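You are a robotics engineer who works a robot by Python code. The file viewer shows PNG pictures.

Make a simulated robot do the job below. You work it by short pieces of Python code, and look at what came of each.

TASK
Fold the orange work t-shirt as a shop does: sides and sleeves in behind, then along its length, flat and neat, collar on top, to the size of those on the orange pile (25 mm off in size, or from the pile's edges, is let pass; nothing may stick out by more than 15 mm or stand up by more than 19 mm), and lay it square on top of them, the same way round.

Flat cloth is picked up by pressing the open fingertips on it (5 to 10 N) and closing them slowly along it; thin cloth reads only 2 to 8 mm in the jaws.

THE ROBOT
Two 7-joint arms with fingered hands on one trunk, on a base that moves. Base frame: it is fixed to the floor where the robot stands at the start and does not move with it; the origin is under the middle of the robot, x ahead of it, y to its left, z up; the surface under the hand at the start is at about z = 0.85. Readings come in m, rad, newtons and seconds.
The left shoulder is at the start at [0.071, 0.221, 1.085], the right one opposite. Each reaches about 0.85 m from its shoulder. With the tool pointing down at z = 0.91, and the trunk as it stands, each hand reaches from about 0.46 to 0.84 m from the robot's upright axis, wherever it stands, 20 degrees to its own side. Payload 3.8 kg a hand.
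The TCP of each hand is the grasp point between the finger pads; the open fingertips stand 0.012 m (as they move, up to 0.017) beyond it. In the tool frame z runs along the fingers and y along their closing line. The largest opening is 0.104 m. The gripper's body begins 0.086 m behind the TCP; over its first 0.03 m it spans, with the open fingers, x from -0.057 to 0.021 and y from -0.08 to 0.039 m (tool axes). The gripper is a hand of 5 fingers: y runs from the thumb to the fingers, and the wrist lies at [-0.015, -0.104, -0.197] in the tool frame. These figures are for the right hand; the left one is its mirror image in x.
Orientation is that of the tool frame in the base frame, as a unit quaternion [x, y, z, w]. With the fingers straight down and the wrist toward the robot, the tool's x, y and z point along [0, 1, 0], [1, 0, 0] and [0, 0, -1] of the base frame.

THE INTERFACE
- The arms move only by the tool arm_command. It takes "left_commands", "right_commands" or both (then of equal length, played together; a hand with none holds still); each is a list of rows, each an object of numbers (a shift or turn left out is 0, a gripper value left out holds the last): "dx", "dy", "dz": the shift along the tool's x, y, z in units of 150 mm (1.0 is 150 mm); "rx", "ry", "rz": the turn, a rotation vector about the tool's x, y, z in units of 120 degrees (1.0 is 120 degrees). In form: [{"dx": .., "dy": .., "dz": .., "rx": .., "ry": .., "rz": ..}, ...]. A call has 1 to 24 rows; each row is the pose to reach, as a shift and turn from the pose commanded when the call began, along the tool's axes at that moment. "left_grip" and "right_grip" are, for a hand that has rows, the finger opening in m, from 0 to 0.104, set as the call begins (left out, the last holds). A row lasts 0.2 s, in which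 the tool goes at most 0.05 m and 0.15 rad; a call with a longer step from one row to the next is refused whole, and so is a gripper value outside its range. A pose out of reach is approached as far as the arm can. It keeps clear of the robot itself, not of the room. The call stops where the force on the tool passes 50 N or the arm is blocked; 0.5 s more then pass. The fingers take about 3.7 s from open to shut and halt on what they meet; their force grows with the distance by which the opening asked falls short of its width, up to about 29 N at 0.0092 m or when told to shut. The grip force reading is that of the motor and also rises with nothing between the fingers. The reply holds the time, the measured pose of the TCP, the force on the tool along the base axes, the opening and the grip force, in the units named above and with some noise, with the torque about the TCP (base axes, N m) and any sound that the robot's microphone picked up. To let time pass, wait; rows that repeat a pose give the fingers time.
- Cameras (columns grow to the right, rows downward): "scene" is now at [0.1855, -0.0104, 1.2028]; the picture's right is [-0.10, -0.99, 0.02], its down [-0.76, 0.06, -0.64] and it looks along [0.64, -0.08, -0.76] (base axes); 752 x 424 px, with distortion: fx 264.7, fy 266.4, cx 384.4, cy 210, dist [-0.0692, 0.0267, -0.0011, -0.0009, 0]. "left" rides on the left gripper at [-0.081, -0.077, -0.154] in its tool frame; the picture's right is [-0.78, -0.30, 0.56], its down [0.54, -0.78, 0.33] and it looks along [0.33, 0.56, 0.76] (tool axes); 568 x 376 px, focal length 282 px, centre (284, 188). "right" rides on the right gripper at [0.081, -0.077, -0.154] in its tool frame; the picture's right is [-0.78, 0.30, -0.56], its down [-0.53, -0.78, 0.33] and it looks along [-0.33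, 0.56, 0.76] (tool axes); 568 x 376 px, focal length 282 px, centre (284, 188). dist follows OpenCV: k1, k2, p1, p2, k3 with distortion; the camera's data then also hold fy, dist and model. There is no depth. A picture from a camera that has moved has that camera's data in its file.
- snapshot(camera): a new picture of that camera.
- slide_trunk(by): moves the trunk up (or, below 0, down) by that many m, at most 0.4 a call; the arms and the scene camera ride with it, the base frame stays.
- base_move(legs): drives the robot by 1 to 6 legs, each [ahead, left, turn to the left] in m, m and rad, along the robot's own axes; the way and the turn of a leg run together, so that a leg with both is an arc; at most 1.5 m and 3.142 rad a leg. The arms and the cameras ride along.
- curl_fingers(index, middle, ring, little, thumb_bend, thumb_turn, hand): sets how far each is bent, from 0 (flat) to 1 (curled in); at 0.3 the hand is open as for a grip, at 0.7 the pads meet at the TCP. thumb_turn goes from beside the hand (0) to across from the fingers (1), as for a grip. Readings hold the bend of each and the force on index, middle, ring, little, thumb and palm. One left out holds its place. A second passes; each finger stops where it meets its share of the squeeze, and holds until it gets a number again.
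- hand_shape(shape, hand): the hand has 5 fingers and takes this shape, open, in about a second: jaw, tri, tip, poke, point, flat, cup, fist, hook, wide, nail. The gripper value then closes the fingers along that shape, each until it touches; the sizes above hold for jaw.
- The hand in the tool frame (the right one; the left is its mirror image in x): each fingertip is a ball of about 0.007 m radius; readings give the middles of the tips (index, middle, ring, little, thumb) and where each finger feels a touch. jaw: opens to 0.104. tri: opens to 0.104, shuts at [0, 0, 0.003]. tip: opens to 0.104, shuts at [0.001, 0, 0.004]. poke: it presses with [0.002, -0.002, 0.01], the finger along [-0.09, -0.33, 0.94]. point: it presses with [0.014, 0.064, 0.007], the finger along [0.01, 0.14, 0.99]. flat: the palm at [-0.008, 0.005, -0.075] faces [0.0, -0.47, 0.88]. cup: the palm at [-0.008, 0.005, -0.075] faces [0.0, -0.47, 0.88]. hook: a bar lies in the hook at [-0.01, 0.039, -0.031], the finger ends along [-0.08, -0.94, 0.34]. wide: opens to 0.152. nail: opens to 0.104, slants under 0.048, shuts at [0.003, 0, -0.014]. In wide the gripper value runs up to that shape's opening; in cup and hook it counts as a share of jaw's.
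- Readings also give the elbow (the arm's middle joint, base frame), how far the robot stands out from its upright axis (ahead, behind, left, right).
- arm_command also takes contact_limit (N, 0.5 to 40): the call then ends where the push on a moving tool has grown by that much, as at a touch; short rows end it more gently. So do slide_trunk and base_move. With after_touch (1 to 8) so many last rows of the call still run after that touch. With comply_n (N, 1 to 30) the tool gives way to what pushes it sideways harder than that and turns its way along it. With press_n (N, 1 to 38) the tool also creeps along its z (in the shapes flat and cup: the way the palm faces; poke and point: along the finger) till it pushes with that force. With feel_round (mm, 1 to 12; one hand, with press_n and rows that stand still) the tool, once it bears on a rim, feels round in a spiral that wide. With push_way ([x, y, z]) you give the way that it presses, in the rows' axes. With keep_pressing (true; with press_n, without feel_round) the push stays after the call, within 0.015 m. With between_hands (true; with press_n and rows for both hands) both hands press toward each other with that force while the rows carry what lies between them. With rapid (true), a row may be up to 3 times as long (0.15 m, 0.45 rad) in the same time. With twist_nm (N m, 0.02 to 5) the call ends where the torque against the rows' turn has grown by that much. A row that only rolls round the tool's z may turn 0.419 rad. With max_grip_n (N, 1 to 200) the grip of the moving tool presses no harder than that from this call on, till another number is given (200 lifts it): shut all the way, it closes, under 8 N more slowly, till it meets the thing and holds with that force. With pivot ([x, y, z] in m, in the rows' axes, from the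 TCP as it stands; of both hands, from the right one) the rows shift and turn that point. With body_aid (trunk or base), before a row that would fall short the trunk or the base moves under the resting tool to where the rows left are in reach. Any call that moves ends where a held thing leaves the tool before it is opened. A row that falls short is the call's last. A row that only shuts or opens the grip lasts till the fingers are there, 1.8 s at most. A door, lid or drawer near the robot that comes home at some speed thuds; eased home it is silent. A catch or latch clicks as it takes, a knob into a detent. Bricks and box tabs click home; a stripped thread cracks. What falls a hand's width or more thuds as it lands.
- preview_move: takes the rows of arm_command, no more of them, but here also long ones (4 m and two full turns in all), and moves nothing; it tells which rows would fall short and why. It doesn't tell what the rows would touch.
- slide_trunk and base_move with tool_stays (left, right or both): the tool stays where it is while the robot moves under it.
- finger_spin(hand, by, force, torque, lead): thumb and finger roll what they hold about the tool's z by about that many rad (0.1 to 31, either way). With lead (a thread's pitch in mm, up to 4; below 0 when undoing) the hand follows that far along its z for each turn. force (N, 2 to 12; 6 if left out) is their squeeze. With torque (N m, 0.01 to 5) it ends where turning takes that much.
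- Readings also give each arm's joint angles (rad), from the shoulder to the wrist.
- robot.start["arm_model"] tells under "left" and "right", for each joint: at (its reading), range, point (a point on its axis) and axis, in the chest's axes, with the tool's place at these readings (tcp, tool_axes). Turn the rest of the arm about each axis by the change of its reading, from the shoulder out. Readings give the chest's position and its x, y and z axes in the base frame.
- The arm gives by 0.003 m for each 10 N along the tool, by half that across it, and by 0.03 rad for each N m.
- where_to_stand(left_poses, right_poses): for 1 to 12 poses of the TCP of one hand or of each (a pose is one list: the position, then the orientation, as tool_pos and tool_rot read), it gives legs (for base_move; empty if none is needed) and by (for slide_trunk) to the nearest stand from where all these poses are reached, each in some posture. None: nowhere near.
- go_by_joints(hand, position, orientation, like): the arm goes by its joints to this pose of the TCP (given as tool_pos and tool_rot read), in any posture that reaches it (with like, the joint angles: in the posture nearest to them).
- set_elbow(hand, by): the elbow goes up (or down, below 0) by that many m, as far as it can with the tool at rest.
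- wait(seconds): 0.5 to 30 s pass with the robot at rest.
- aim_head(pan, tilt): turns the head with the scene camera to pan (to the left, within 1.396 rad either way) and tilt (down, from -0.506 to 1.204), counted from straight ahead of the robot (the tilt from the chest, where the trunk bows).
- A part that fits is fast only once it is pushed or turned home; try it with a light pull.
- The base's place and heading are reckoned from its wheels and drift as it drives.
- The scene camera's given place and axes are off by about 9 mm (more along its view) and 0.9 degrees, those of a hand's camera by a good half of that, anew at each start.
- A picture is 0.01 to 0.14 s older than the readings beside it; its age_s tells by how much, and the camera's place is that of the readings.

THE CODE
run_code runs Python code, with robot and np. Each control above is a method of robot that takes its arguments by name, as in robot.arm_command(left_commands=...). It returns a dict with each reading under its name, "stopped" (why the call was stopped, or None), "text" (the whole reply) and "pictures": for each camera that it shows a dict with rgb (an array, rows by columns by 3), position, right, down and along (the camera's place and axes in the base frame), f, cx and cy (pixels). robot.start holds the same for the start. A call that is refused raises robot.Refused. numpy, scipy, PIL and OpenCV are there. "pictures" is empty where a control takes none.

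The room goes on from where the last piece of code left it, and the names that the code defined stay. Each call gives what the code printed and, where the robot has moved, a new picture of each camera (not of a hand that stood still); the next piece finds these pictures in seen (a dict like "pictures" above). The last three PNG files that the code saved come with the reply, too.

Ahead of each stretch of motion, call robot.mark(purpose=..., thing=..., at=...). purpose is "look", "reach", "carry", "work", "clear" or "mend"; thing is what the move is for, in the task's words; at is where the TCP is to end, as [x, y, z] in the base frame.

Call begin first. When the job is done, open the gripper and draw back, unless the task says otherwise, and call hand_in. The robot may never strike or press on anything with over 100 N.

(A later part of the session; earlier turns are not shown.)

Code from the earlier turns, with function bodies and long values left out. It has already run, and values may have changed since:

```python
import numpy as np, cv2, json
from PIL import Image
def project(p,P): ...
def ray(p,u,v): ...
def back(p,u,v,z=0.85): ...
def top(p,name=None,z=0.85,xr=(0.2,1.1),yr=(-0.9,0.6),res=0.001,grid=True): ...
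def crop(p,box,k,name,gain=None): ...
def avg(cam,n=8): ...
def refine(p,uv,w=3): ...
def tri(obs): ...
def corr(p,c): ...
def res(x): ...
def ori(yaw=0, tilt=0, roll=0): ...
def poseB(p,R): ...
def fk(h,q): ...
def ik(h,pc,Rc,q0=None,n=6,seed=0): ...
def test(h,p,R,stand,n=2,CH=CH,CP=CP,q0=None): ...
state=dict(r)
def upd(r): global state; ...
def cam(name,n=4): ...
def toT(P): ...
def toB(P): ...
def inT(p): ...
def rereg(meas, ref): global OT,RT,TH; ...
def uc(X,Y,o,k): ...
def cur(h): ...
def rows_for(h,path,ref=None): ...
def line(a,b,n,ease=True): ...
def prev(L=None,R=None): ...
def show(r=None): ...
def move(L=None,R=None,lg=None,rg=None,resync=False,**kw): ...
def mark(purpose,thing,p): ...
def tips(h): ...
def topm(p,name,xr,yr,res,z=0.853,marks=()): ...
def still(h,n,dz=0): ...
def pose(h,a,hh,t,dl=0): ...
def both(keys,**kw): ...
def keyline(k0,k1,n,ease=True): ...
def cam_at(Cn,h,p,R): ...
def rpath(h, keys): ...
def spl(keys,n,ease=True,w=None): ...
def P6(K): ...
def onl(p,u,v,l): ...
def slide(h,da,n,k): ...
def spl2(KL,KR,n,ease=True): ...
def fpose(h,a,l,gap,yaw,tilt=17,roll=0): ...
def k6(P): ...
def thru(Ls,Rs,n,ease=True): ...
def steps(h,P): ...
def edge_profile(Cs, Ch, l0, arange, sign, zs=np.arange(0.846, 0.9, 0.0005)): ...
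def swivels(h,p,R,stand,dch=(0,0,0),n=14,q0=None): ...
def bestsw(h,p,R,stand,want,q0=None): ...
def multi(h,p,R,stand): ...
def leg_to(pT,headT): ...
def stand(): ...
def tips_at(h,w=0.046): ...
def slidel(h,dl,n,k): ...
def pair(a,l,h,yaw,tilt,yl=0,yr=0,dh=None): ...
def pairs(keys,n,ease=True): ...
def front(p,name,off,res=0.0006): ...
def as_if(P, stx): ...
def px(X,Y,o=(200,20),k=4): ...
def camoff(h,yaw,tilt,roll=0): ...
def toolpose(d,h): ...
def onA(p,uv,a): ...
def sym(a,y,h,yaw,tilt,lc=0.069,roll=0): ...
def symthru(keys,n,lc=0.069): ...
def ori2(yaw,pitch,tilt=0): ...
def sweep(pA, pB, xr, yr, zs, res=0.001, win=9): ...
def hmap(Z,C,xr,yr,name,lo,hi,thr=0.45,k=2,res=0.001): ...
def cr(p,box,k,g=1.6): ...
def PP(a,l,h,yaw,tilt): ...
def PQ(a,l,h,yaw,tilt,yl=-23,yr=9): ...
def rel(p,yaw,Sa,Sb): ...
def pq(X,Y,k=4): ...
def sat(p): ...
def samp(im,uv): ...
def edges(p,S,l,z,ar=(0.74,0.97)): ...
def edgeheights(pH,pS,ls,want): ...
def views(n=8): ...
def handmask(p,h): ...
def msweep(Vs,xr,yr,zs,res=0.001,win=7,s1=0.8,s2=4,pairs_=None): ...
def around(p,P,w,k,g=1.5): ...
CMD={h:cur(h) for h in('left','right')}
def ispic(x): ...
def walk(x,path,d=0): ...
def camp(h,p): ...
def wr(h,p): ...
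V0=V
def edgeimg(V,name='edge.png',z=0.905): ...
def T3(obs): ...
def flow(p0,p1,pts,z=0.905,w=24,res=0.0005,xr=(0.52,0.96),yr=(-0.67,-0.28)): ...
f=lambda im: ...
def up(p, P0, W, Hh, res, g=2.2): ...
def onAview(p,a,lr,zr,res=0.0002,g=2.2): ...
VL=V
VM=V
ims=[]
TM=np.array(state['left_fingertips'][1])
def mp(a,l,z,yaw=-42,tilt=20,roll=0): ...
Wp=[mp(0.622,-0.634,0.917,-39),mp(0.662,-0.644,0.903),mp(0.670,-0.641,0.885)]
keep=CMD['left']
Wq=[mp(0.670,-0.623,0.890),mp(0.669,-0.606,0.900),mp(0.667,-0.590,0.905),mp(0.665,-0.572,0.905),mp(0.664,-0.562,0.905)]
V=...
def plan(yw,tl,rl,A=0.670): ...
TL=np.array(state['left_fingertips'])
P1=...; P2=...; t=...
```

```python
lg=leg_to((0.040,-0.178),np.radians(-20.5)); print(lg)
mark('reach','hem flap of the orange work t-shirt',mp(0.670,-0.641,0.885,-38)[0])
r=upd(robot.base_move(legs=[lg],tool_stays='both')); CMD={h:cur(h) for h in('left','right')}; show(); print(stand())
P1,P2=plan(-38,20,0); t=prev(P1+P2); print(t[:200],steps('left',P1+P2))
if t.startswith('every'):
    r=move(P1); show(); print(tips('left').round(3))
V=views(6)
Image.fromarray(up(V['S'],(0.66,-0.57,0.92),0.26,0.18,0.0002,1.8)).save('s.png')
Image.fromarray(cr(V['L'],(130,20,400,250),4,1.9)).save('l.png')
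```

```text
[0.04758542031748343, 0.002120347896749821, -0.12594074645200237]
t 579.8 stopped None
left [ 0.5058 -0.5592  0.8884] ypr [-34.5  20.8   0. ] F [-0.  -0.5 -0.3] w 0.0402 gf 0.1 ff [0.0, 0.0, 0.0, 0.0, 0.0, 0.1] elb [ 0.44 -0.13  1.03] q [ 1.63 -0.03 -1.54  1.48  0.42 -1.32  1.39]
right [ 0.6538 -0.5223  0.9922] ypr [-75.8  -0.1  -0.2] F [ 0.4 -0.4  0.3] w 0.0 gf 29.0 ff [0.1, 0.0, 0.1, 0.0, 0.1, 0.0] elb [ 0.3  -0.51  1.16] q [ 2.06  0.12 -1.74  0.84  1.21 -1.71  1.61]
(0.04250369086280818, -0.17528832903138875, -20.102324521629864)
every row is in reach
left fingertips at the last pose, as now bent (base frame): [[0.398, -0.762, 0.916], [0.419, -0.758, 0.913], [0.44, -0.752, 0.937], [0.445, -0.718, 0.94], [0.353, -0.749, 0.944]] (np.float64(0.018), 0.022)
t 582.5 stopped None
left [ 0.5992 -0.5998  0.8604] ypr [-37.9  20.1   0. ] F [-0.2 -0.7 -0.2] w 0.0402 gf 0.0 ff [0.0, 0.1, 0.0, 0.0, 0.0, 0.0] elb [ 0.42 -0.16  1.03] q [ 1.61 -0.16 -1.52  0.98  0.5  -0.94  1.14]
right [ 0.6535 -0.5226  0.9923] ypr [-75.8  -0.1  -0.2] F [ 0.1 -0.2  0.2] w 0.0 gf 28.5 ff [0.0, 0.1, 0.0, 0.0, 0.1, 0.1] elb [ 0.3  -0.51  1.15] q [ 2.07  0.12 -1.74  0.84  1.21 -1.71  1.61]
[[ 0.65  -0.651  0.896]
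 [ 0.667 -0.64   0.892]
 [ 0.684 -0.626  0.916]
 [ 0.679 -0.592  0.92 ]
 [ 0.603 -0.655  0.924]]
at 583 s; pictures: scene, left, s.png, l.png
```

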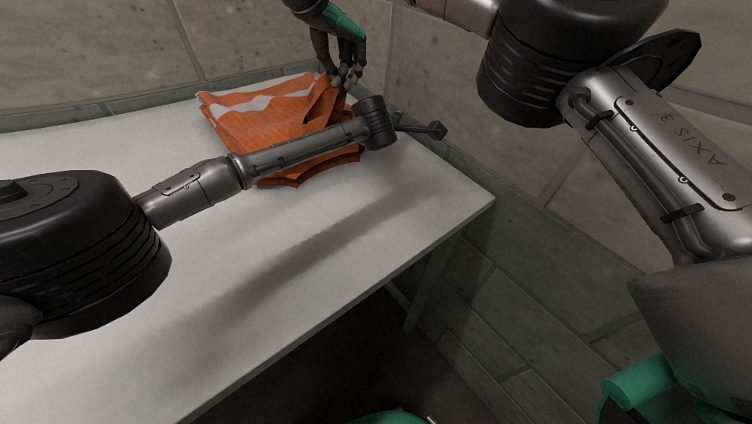

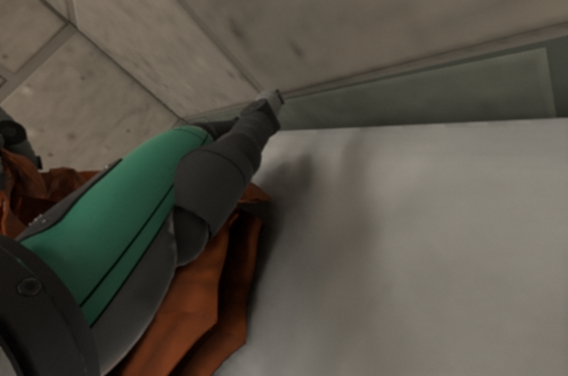

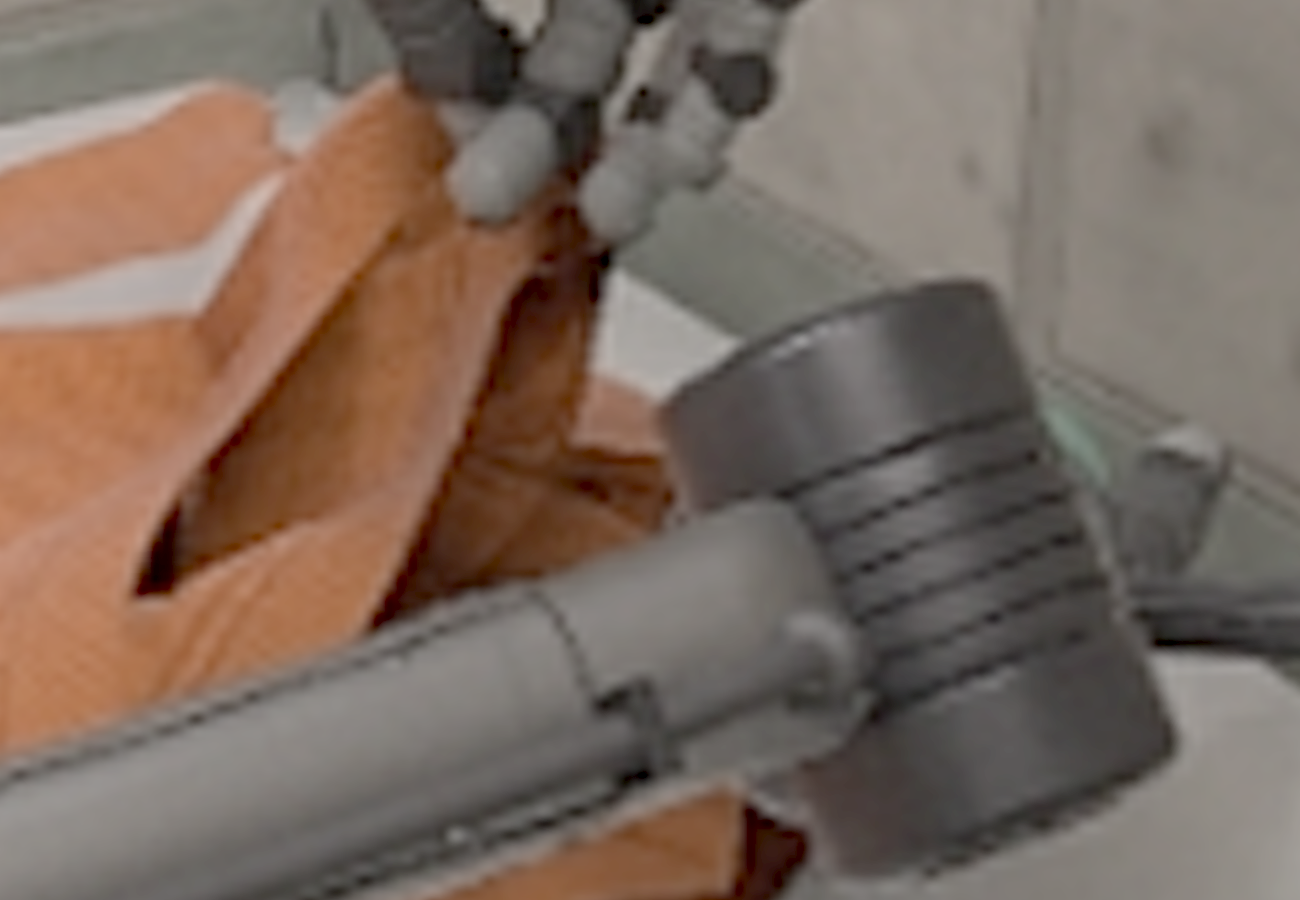

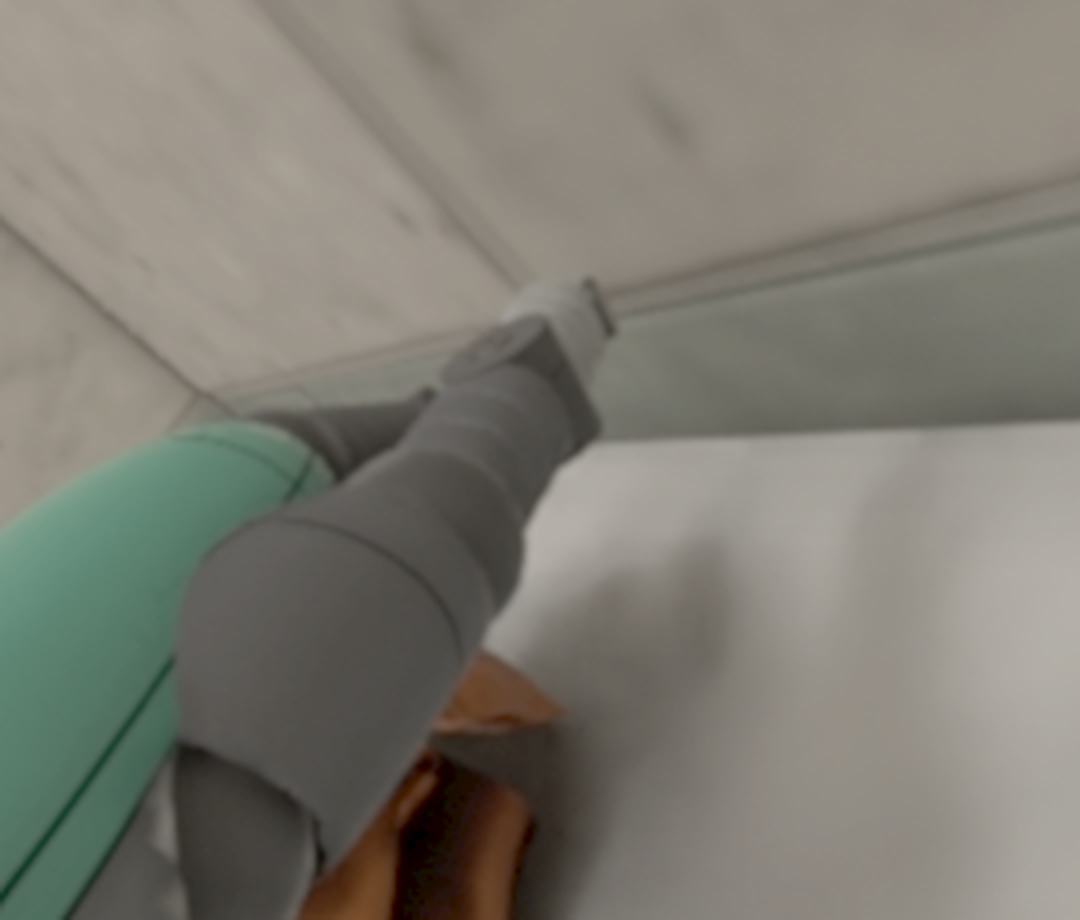

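```python
VN=V
print(onA(V['L'],261.5,222,0.6147) if 'onA' in globals() else '', onA(V['L'],130+565/4,20+712/4,0.625))
mark('work','hem flap of the orange work t-shirt',P2[-1][0])
r=move(P2,contact_limit=4.0,resync=True); show(); print(tips('left').round(3))
V=views(8)
Image.fromarray(up(V['S'],(0.66,-0.57,0.92),0.26,0.18,0.0002,1.8)).save('s.png')
Image.fromarray(cr(V['L'],(130,20,400,250),4,1.9)).save('l.png')
```

```text
Traceback (most recent call last):
  File "code219", line 2, in <module>
    print(onA(V['L'],261.5,222,0.6147) if 'onA' in globals() else '', onA(V['L'],130+565/4,20+712/4,0.625))
          ~~~^^^^^^^^^^^^^^^^^^^^^^^^^
TypeError: onA() takes 3 positional arguments but 4 were given
at 583 s; pictures: none, as the robot has not moved
```

```python
def ona(p,u,v,a):
    d=ray(p,u,v); return (p['position']+d*(a-p['position'][0])/d[0]).round(3)
pc=ona(V['L'],261.5,222,0.6147); print(pc, ona(V['L'],130+565/4,20+712/4,0.625))
if abs(pc[1]+0.600)<0.008:
    mark('work','hem flap of the orange work t-shirt',P2[-1][0])
    r=move(P2,contact_limit=4.0,resync=True); show(); print(tips('left').round(3))
    V=views(8)
    Image.fromarray(up(V['S'],(0.66,-0.57,0.92),0.26,0.18,0.0002,1.8)).save('s.png')
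    Image.fromarray(cr(V['L'],(130,20,400,250),4,1.9)).save('l.png')
```

```text
[ 0.615 -0.599  0.869] [ 0.625 -0.618  0.867]
t 586.3 stopped None
left [ 0.5931 -0.5209  0.8814] ypr [-37.9  20.2   0.1] F [-0.1 -1.1 -0.3] w 0.0402 gf 0.0 ff [0.1, 0.0, 0.0, 0.0, 0.0, 0.0] elb [ 0.46 -0.08  1.03] q [ 1.61  0.16 -1.51  1.45  0.49 -1.09  1.2 ]
right [ 0.6534 -0.5225  0.9923] ypr [-75.8  -0.1  -0.2] F [ 0.4 -0.   0.5] w 0.0 gf 29.3 ff [0.0, 0.0, 0.0, 0.0, 0.1, 0.1] elb [ 0.3  -0.51  1.16] q [ 2.06  0.12 -1.74  0.84  1.21 -1.71  1.61]
[[ 0.644 -0.572  0.917]
 [ 0.661 -0.561  0.913]
 [ 0.678 -0.547  0.938]
 [ 0.672 -0.513  0.942]
 [ 0.597 -0.576  0.945]]
at 586 s; pictures: scene, left, s.png, l.png
```

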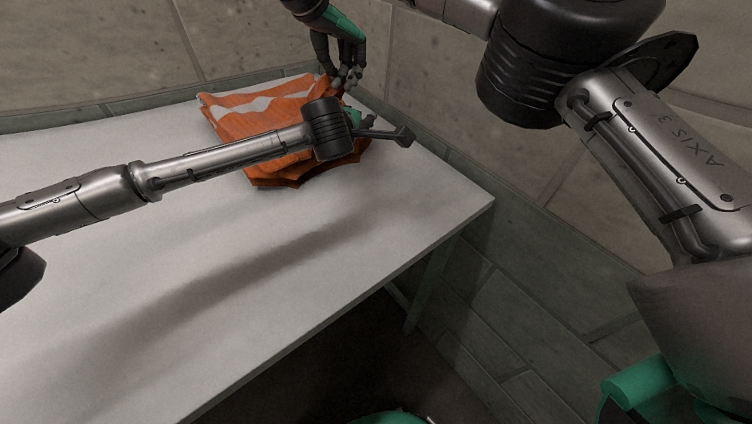

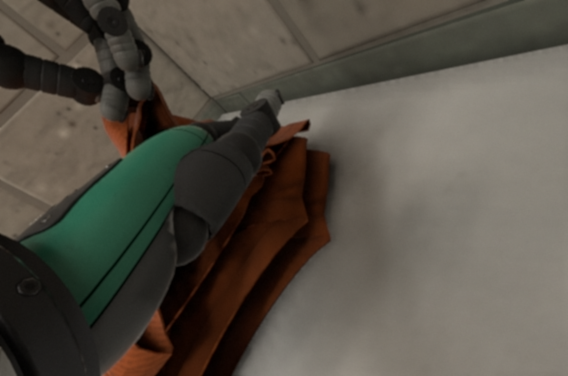

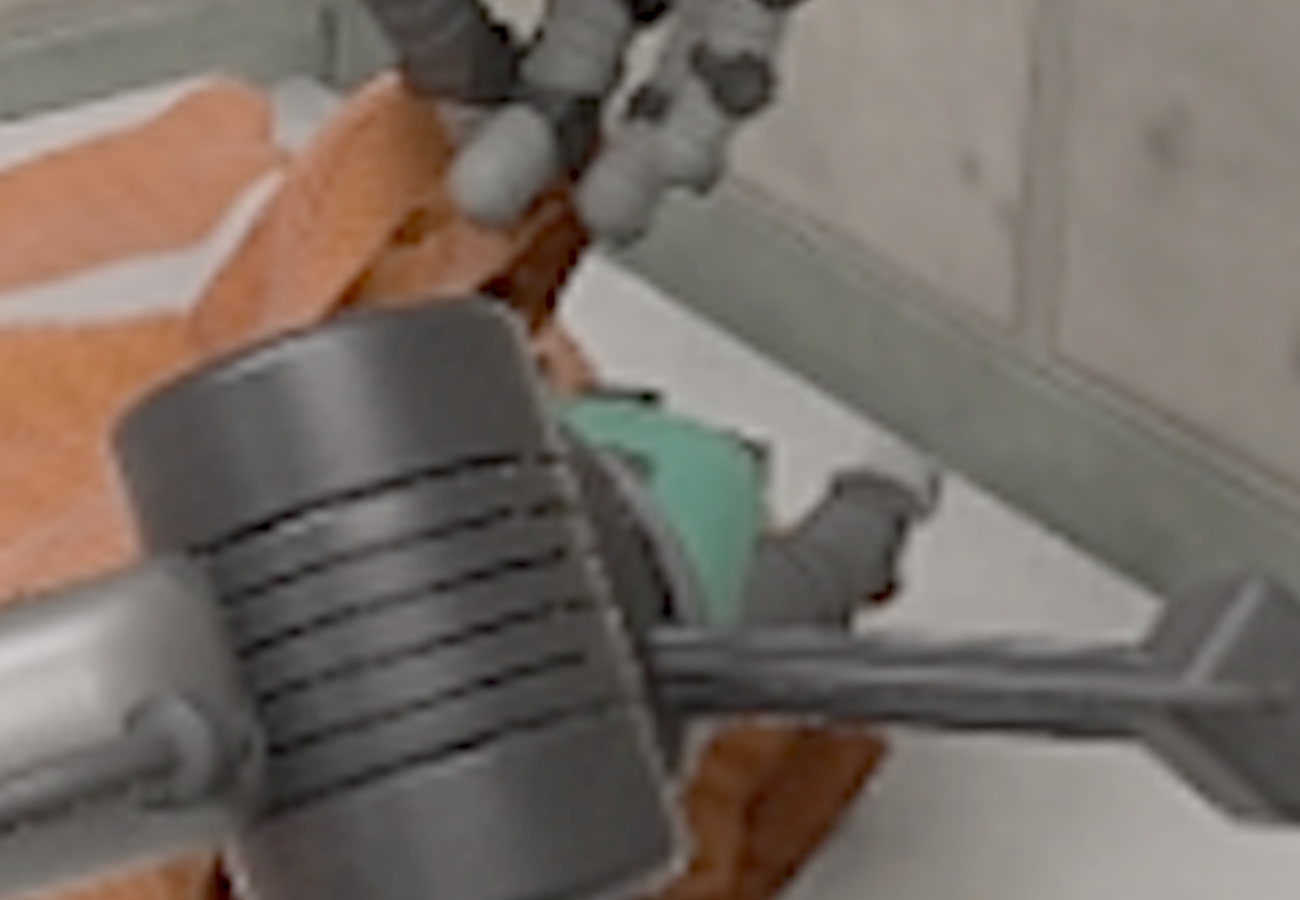

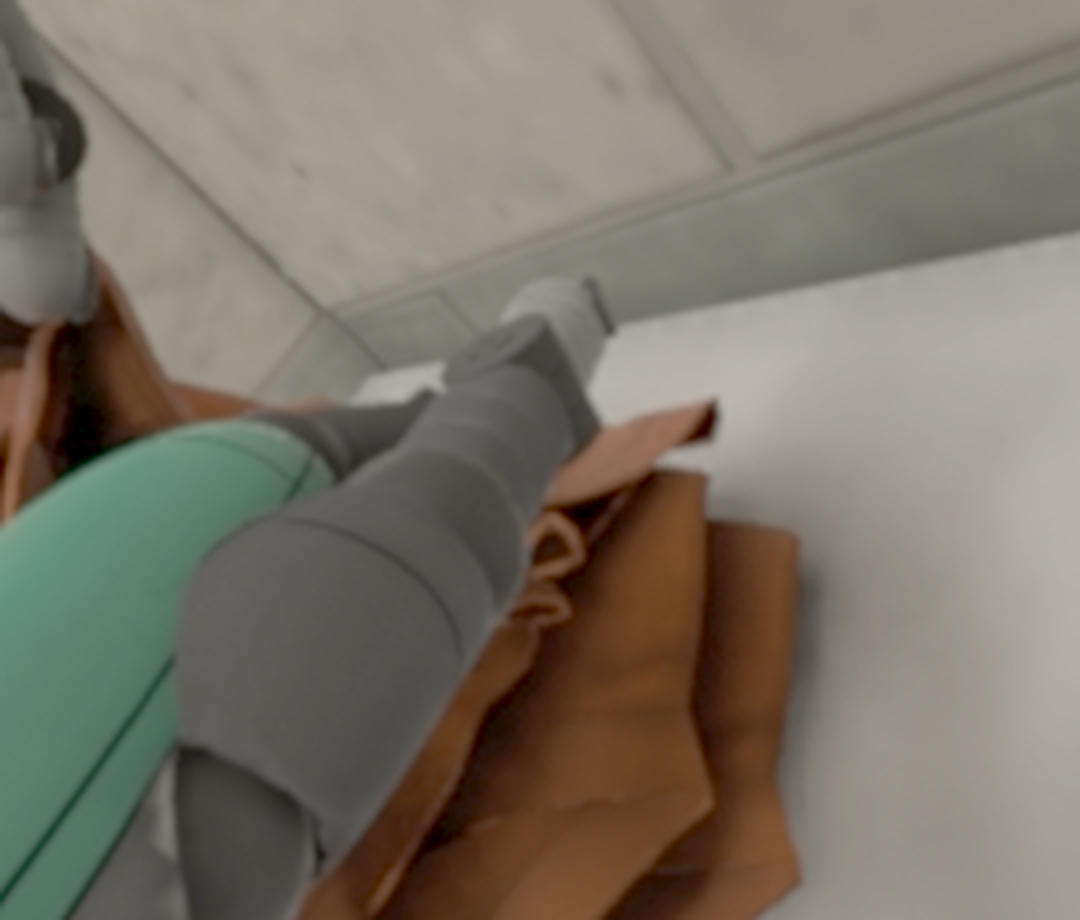

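```python
VO=V
Image.fromarray(np.vstack([onAview(v['L'],0.62,(-0.67,-0.46),(0.85,0.94),0.00018) for v in (VN,V)])).save('t.png')
Image.fromarray(cr(V['R'],(150,60,400,330),4,1.7)).save('r.png')
```

```text
at 586 s; pictures: t.png, r.png
```

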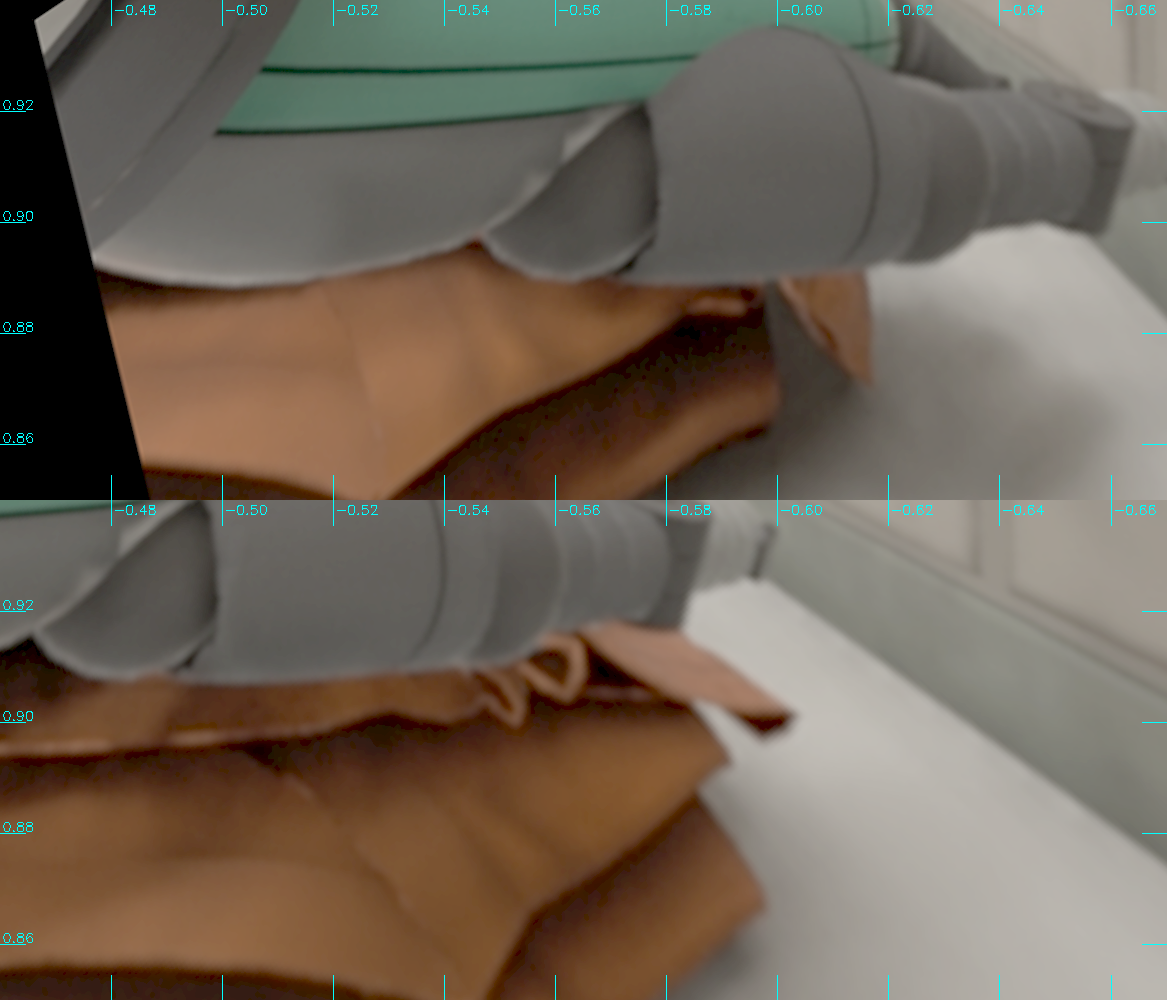

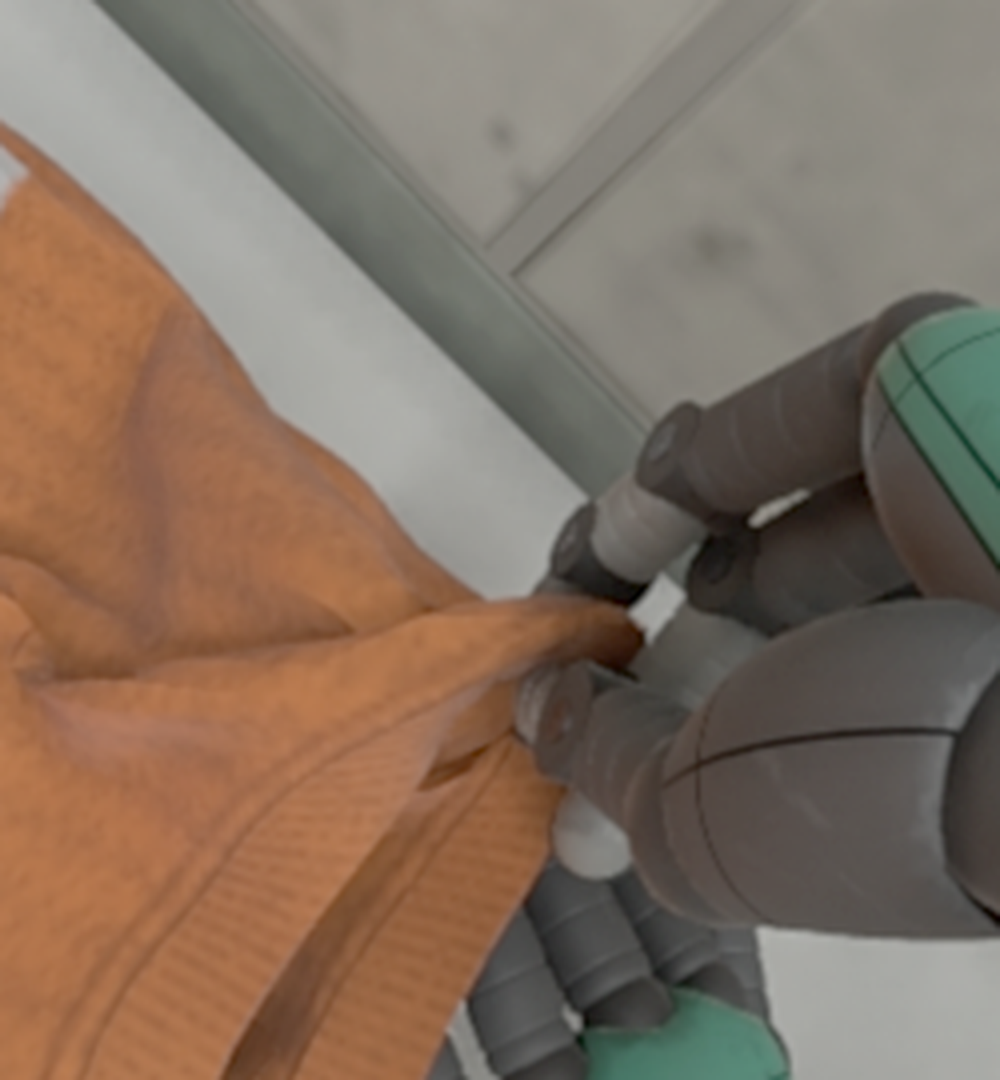

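```python
p0,Rl=CMD['left']
P=[(p0+np.array([0,0.6*d,-d]),Rl) for d in (0.003,0.006,0.009,0.012)]
mark('work','hem flap of the orange work t-shirt',P[1][0])
r=move(P,contact_limit=3.0,resync=True); show(); print(tips('left').round(3))
VP=views(4)
p0,Rl=CMD['left']
Wp=[(p0+[-0.003,0,0.014],Rl),(p0+[-0.04,0.0,0.026],Rl),(p0+[-0.095,0.025,0.032],ori(-36,19)),(p0+[-0.125,0.085,0.036],ori(-34,17))]
P=thru(Wp,[CMD['right']]*4,12)[0]; t=prev(P); print(t[:40],steps('left',P))
if t.startswith('every'):
    mark('clear','hem flap of the orange work t-shirt',P[-1][0])
    r=move(P); show()
V=views(12)
Image.fromarray(np.vstack([onAview(v['L'],0.62,(-0.67,-0.46),(0.85,0.95),0.00018) for v in (VP,V)])).save('t.png')
Image.fromarray(np.vstack([up(V[k],(0.66,-0.55,0.92),0.24,0.13,0.0002,1.9) for k in 'SL'])).save('s.png')
```

```text
t 587.5 stopped None
left [ 0.5925 -0.5148  0.8709] ypr [-38.2  20.5   0.2] F [-0.9 -2.2  2.4] w 0.0402 gf 0.1 ff [0.0, 0.0, 0.0, 0.0, 0.0, 0.0] elb [ 0.46 -0.07  1.02] q [ 1.59  0.18 -1.52  1.47  0.46 -1.08  1.22]
right [ 0.6529 -0.5227  0.9928] ypr [-75.8  -0.1  -0.1] F [ 0.4 -0.   0.4] w 0.0 gf 28.7 ff [0.0, 0.0, 0.1, 0.0, 0.0, 0.1] elb [ 0.3  -0.51  1.16] q [ 2.06  0.12 -1.74  0.84  1.21 -1.71  1.61]
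[[ 0.643 -0.566  0.907]
 [ 0.661 -0.556  0.906]
 [ 0.677 -0.541  0.928]
 [ 0.672 -0.507  0.931]
 [ 0.596 -0.57   0.934]]
every row is in reach
left fingertips at (np.float64(0.02), 0.018)
t 588.6 stopped stopped in row 4 (left hand): the held thing left the tool; the commanded pose is now the measured one
left [ 0.5608 -0.5138  0.895 ] ypr [-38.1  20.3   0.2] F [-0.4 -0.6 -0.4] w 0.0402 gf 0.1 ff [0.0, 0.0, 0.0, 0.0, 0.1, 0.0] elb [ 0.47 -0.07  1.03] q [ 1.63  0.18 -1.5   1.58  0.48 -1.19  1.25]
right [ 0.6531 -0.5227  0.9929] ypr [-75.8  -0.1  -0.1] F [0.4 0.  0.4] w 0.0 gf 29.5 ff [0.1, 0.0, 0.0, 0.1, 0.1, 0.1] elb [ 0.3  -0.51  1.16] q [ 2.07  0.12 -1.74  0.84  1.21 -1.71  1.61]
at 589 s; pictures: scene, left, t.png, s.png
```

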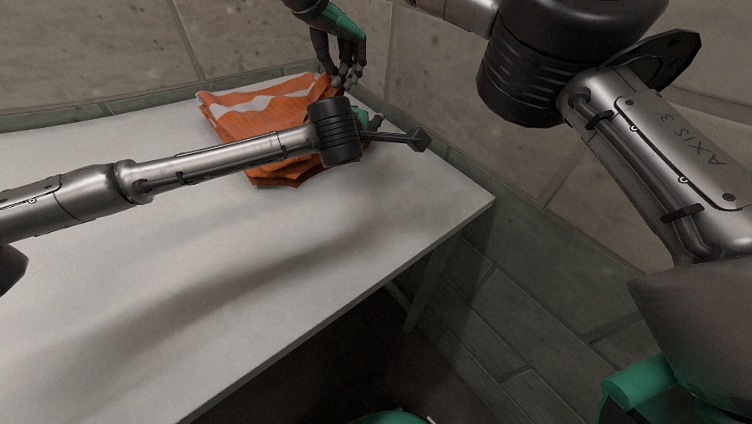

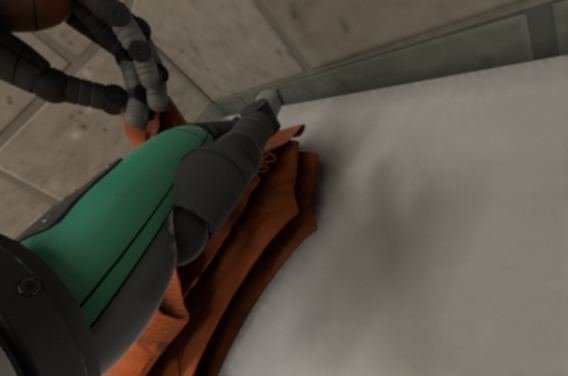

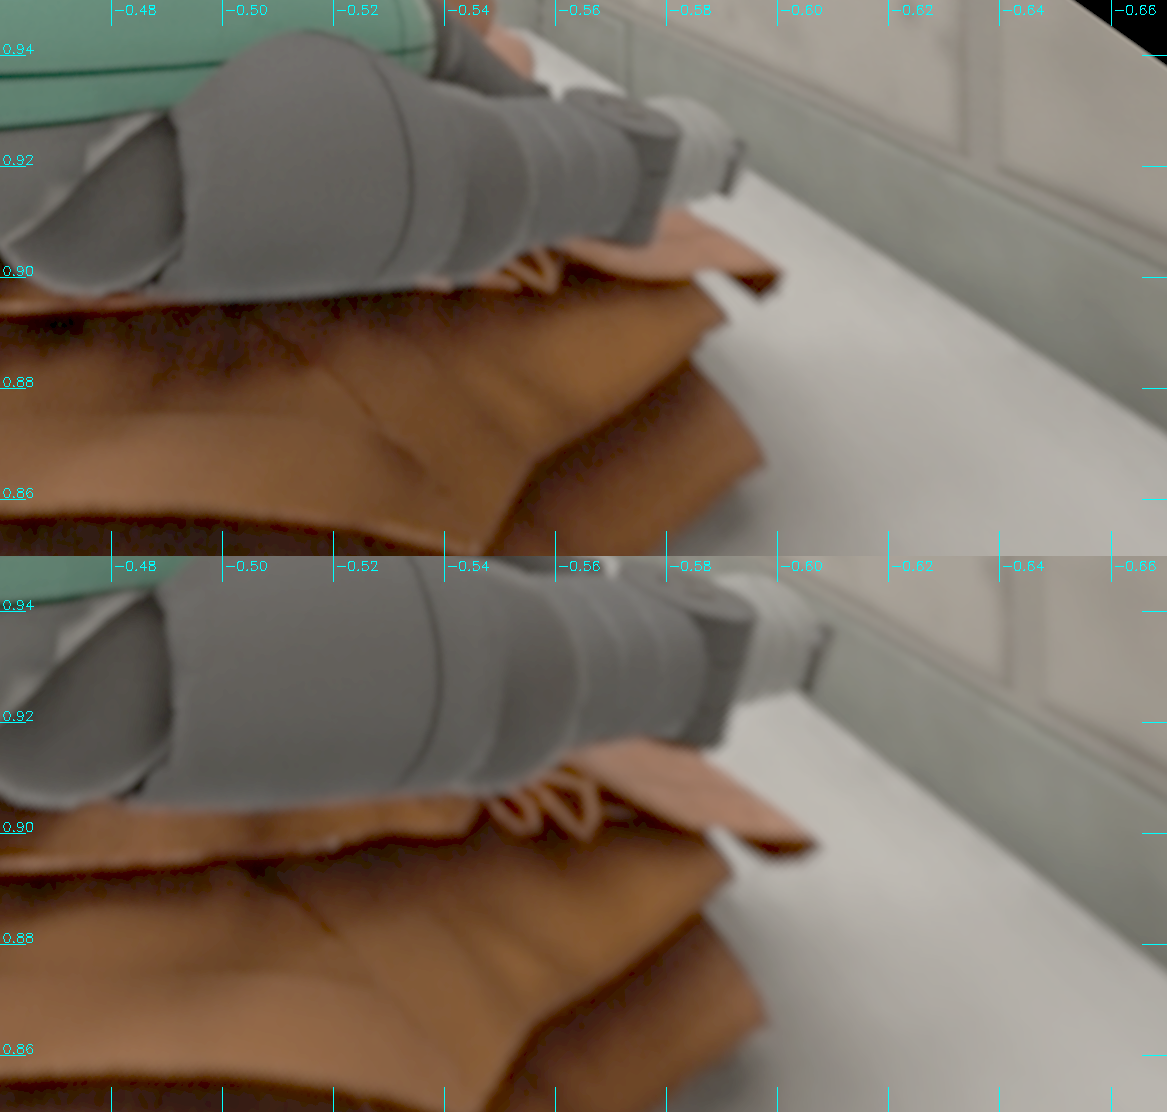

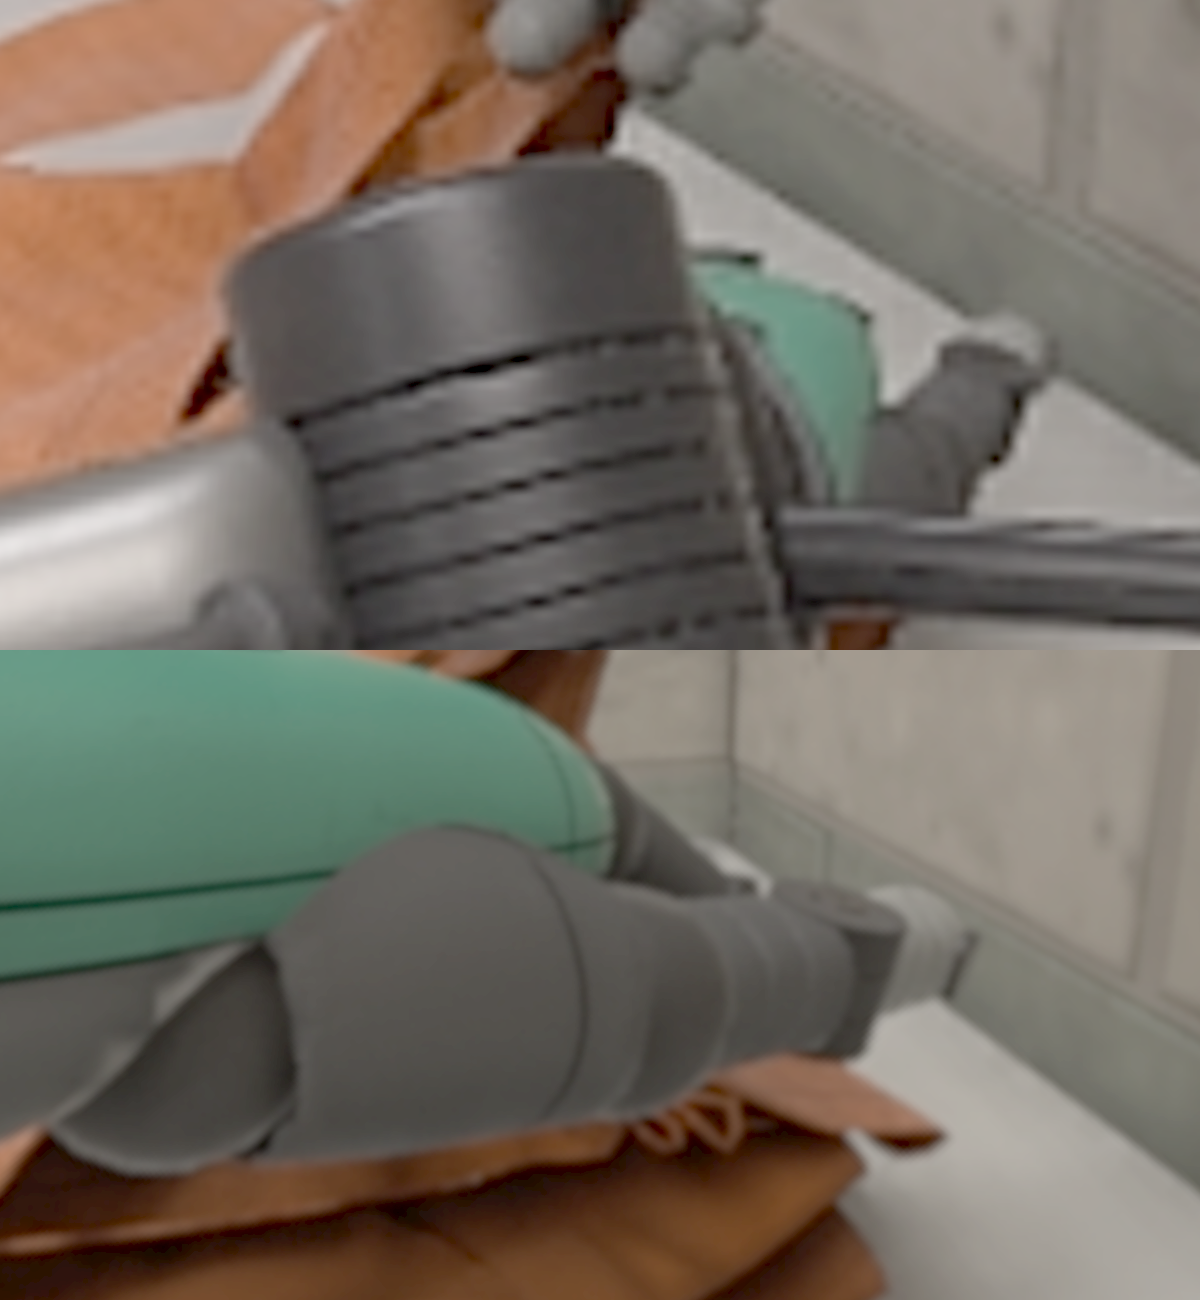

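```python
VQ=V
p0,Rl=CMD['left']
Wp=[(p0+[-0.05,0.012,0.004],ori(-37,19)),(p0+[-0.085,0.06,0.008],ori(-35,18)),(p0+[-0.095,0.11,0.010],ori(-35,17))]
P=thru(Wp,[CMD['right']]*3,9)[0]; t=prev(P); print(t[:40],steps('left',P))
if t.startswith('every'):
    mark('clear','hem flap of the orange work t-shirt',P[-1][0])
    r=move(P); show()
V=views(12)
Image.fromarray(np.vstack([up(V[k],(0.66,-0.55,0.92),0.24,0.13,0.0002,1.9) for k in 'SL'])).save('s.png')
ims=[]
for p in (V['L'],V['S'],V['R']):
    im=top(p,None,0.897,(0.58,0.95),(-0.66,-0.48),0.0004)
    ims.append((255*(im/255.)**(1/1.8)).astype('u1'))
Image.fromarray(np.hstack(ims)).save('t.png')
```

```text
every row is in reach
left fingertips at (np.float64(0.024), 0.018)
t 591.1 stopped None
left [ 0.4657 -0.4039  0.9049] ypr [-35.   17.3  -0.2] F [-0.4 -1.  -0.4] w 0.0402 gf 0.1 ff [0.0, 0.0, 0.1, 0.1, 0.0, 0.1] elb [0.48 0.   1.03] q [ 1.61  0.43 -1.48  2.16  0.5  -1.54  1.43]
right [ 0.6534 -0.5226  0.9925] ypr [-75.8  -0.1  -0.2] F [ 0.4 -0.4  0.7] w 0.0 gf 29.0 ff [0.0, 0.1, 0.0, 0.0, 0.0, 0.1] elb [ 0.3  -0.51  1.15] q [ 2.07  0.12 -1.74  0.84  1.21 -1.71  1.61]
at 591 s; pictures: scene, left, s.png, t.png
```

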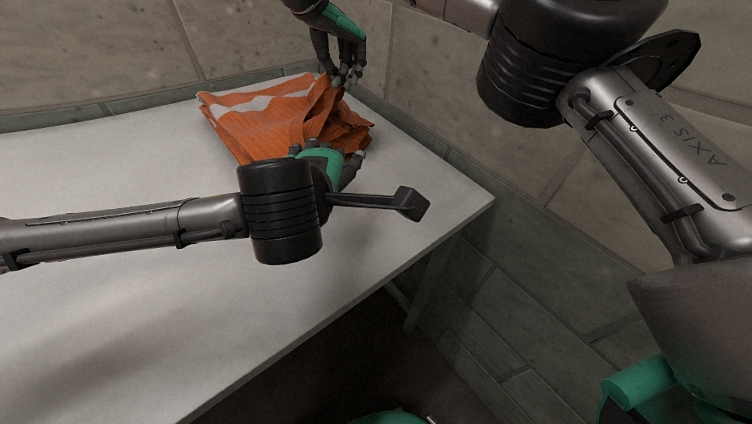

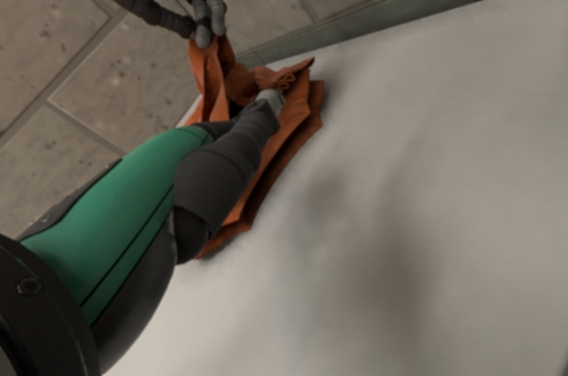

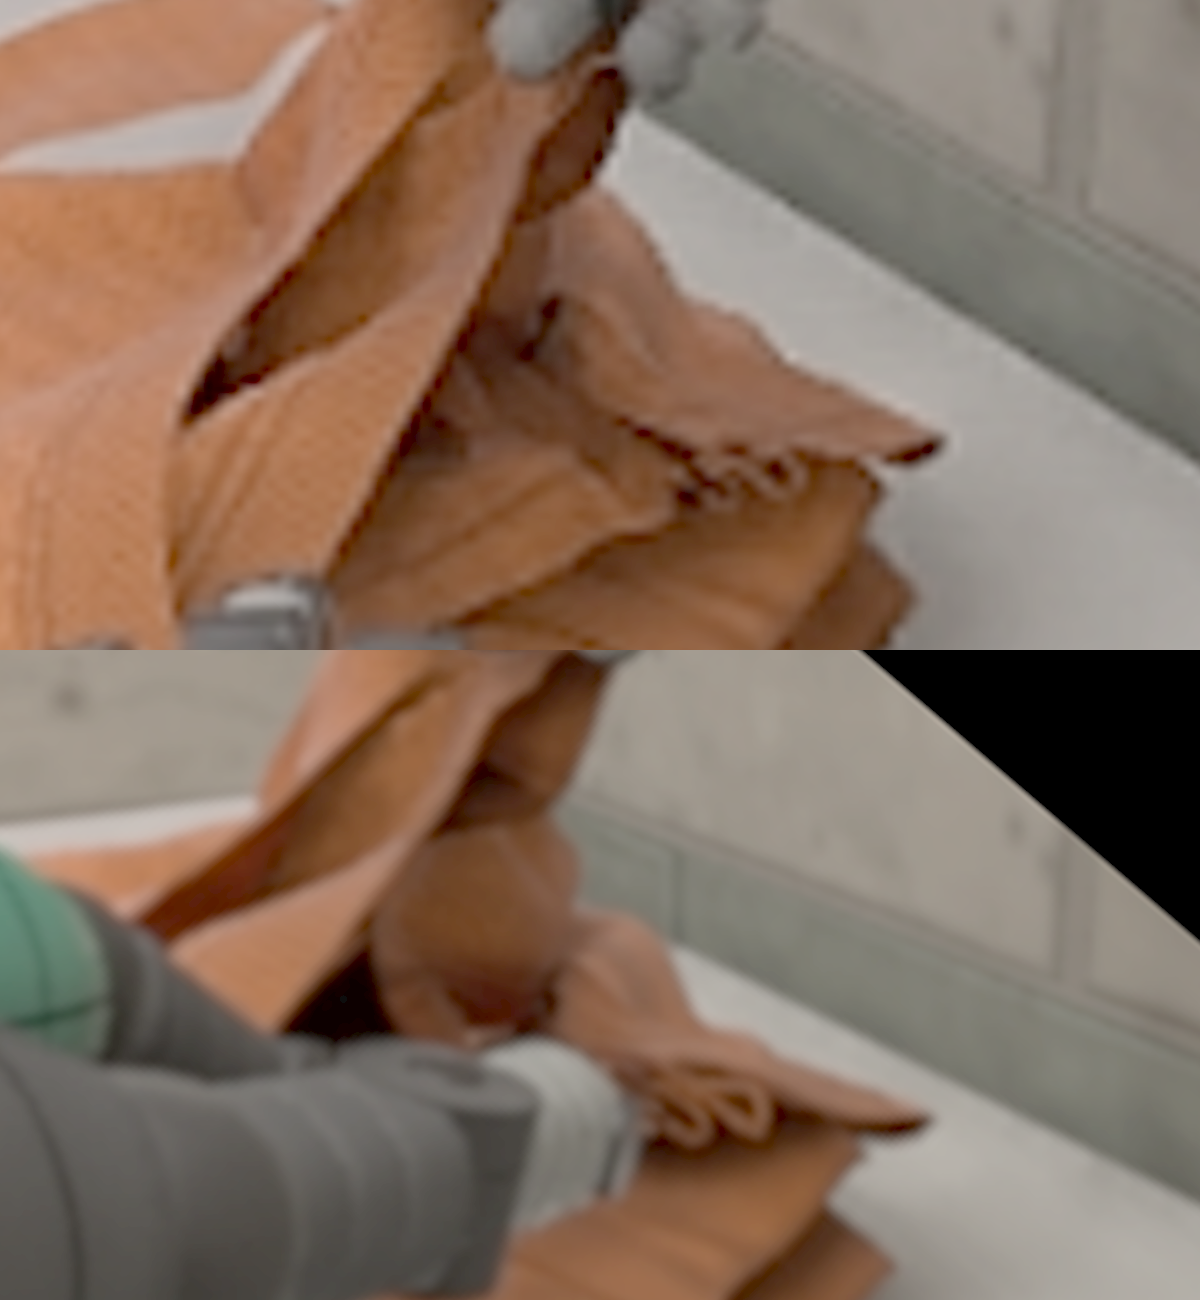

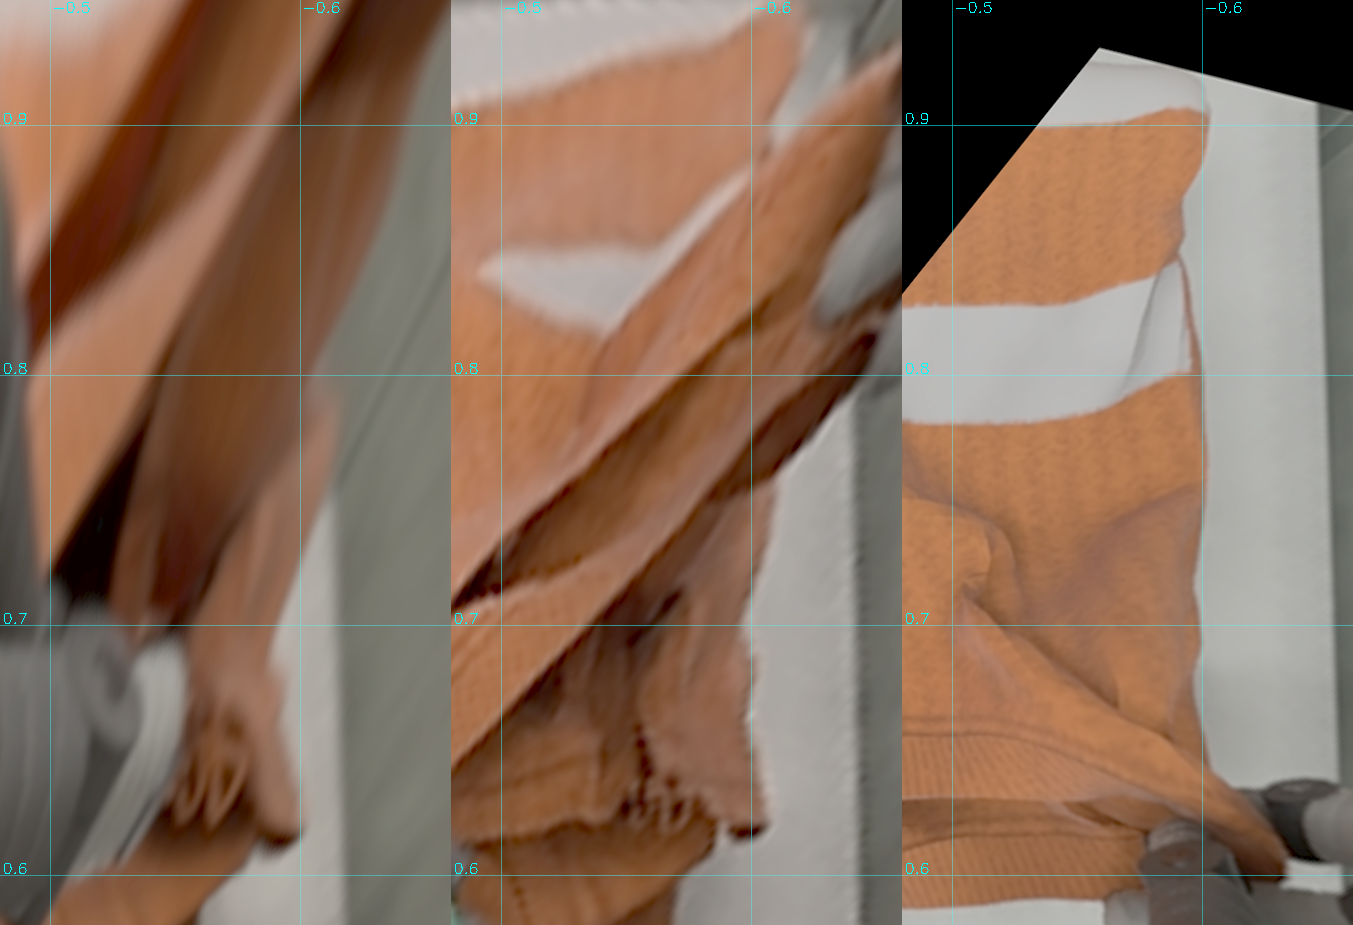

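```python
VR=V
ims=[]
for p in (V0['S'],VN['S'],V['S'],V['R']):
    im=top(p,None,0.90,(0.52,0.98),(-0.66,-0.28),0.0008)
    ims.append((255*(im/255.)**(1/1.5)).astype('u1'))
Image.fromarray(np.hstack(ims)).save('t.png')
Image.fromarray(np.vstack([up(v['S'],(0.74,-0.42,0.90),0.42,0.24,0.0003,1.6) for v in (VN,V)])).save('s.png')
```

```text
at 591 s; pictures: t.png, s.png
```

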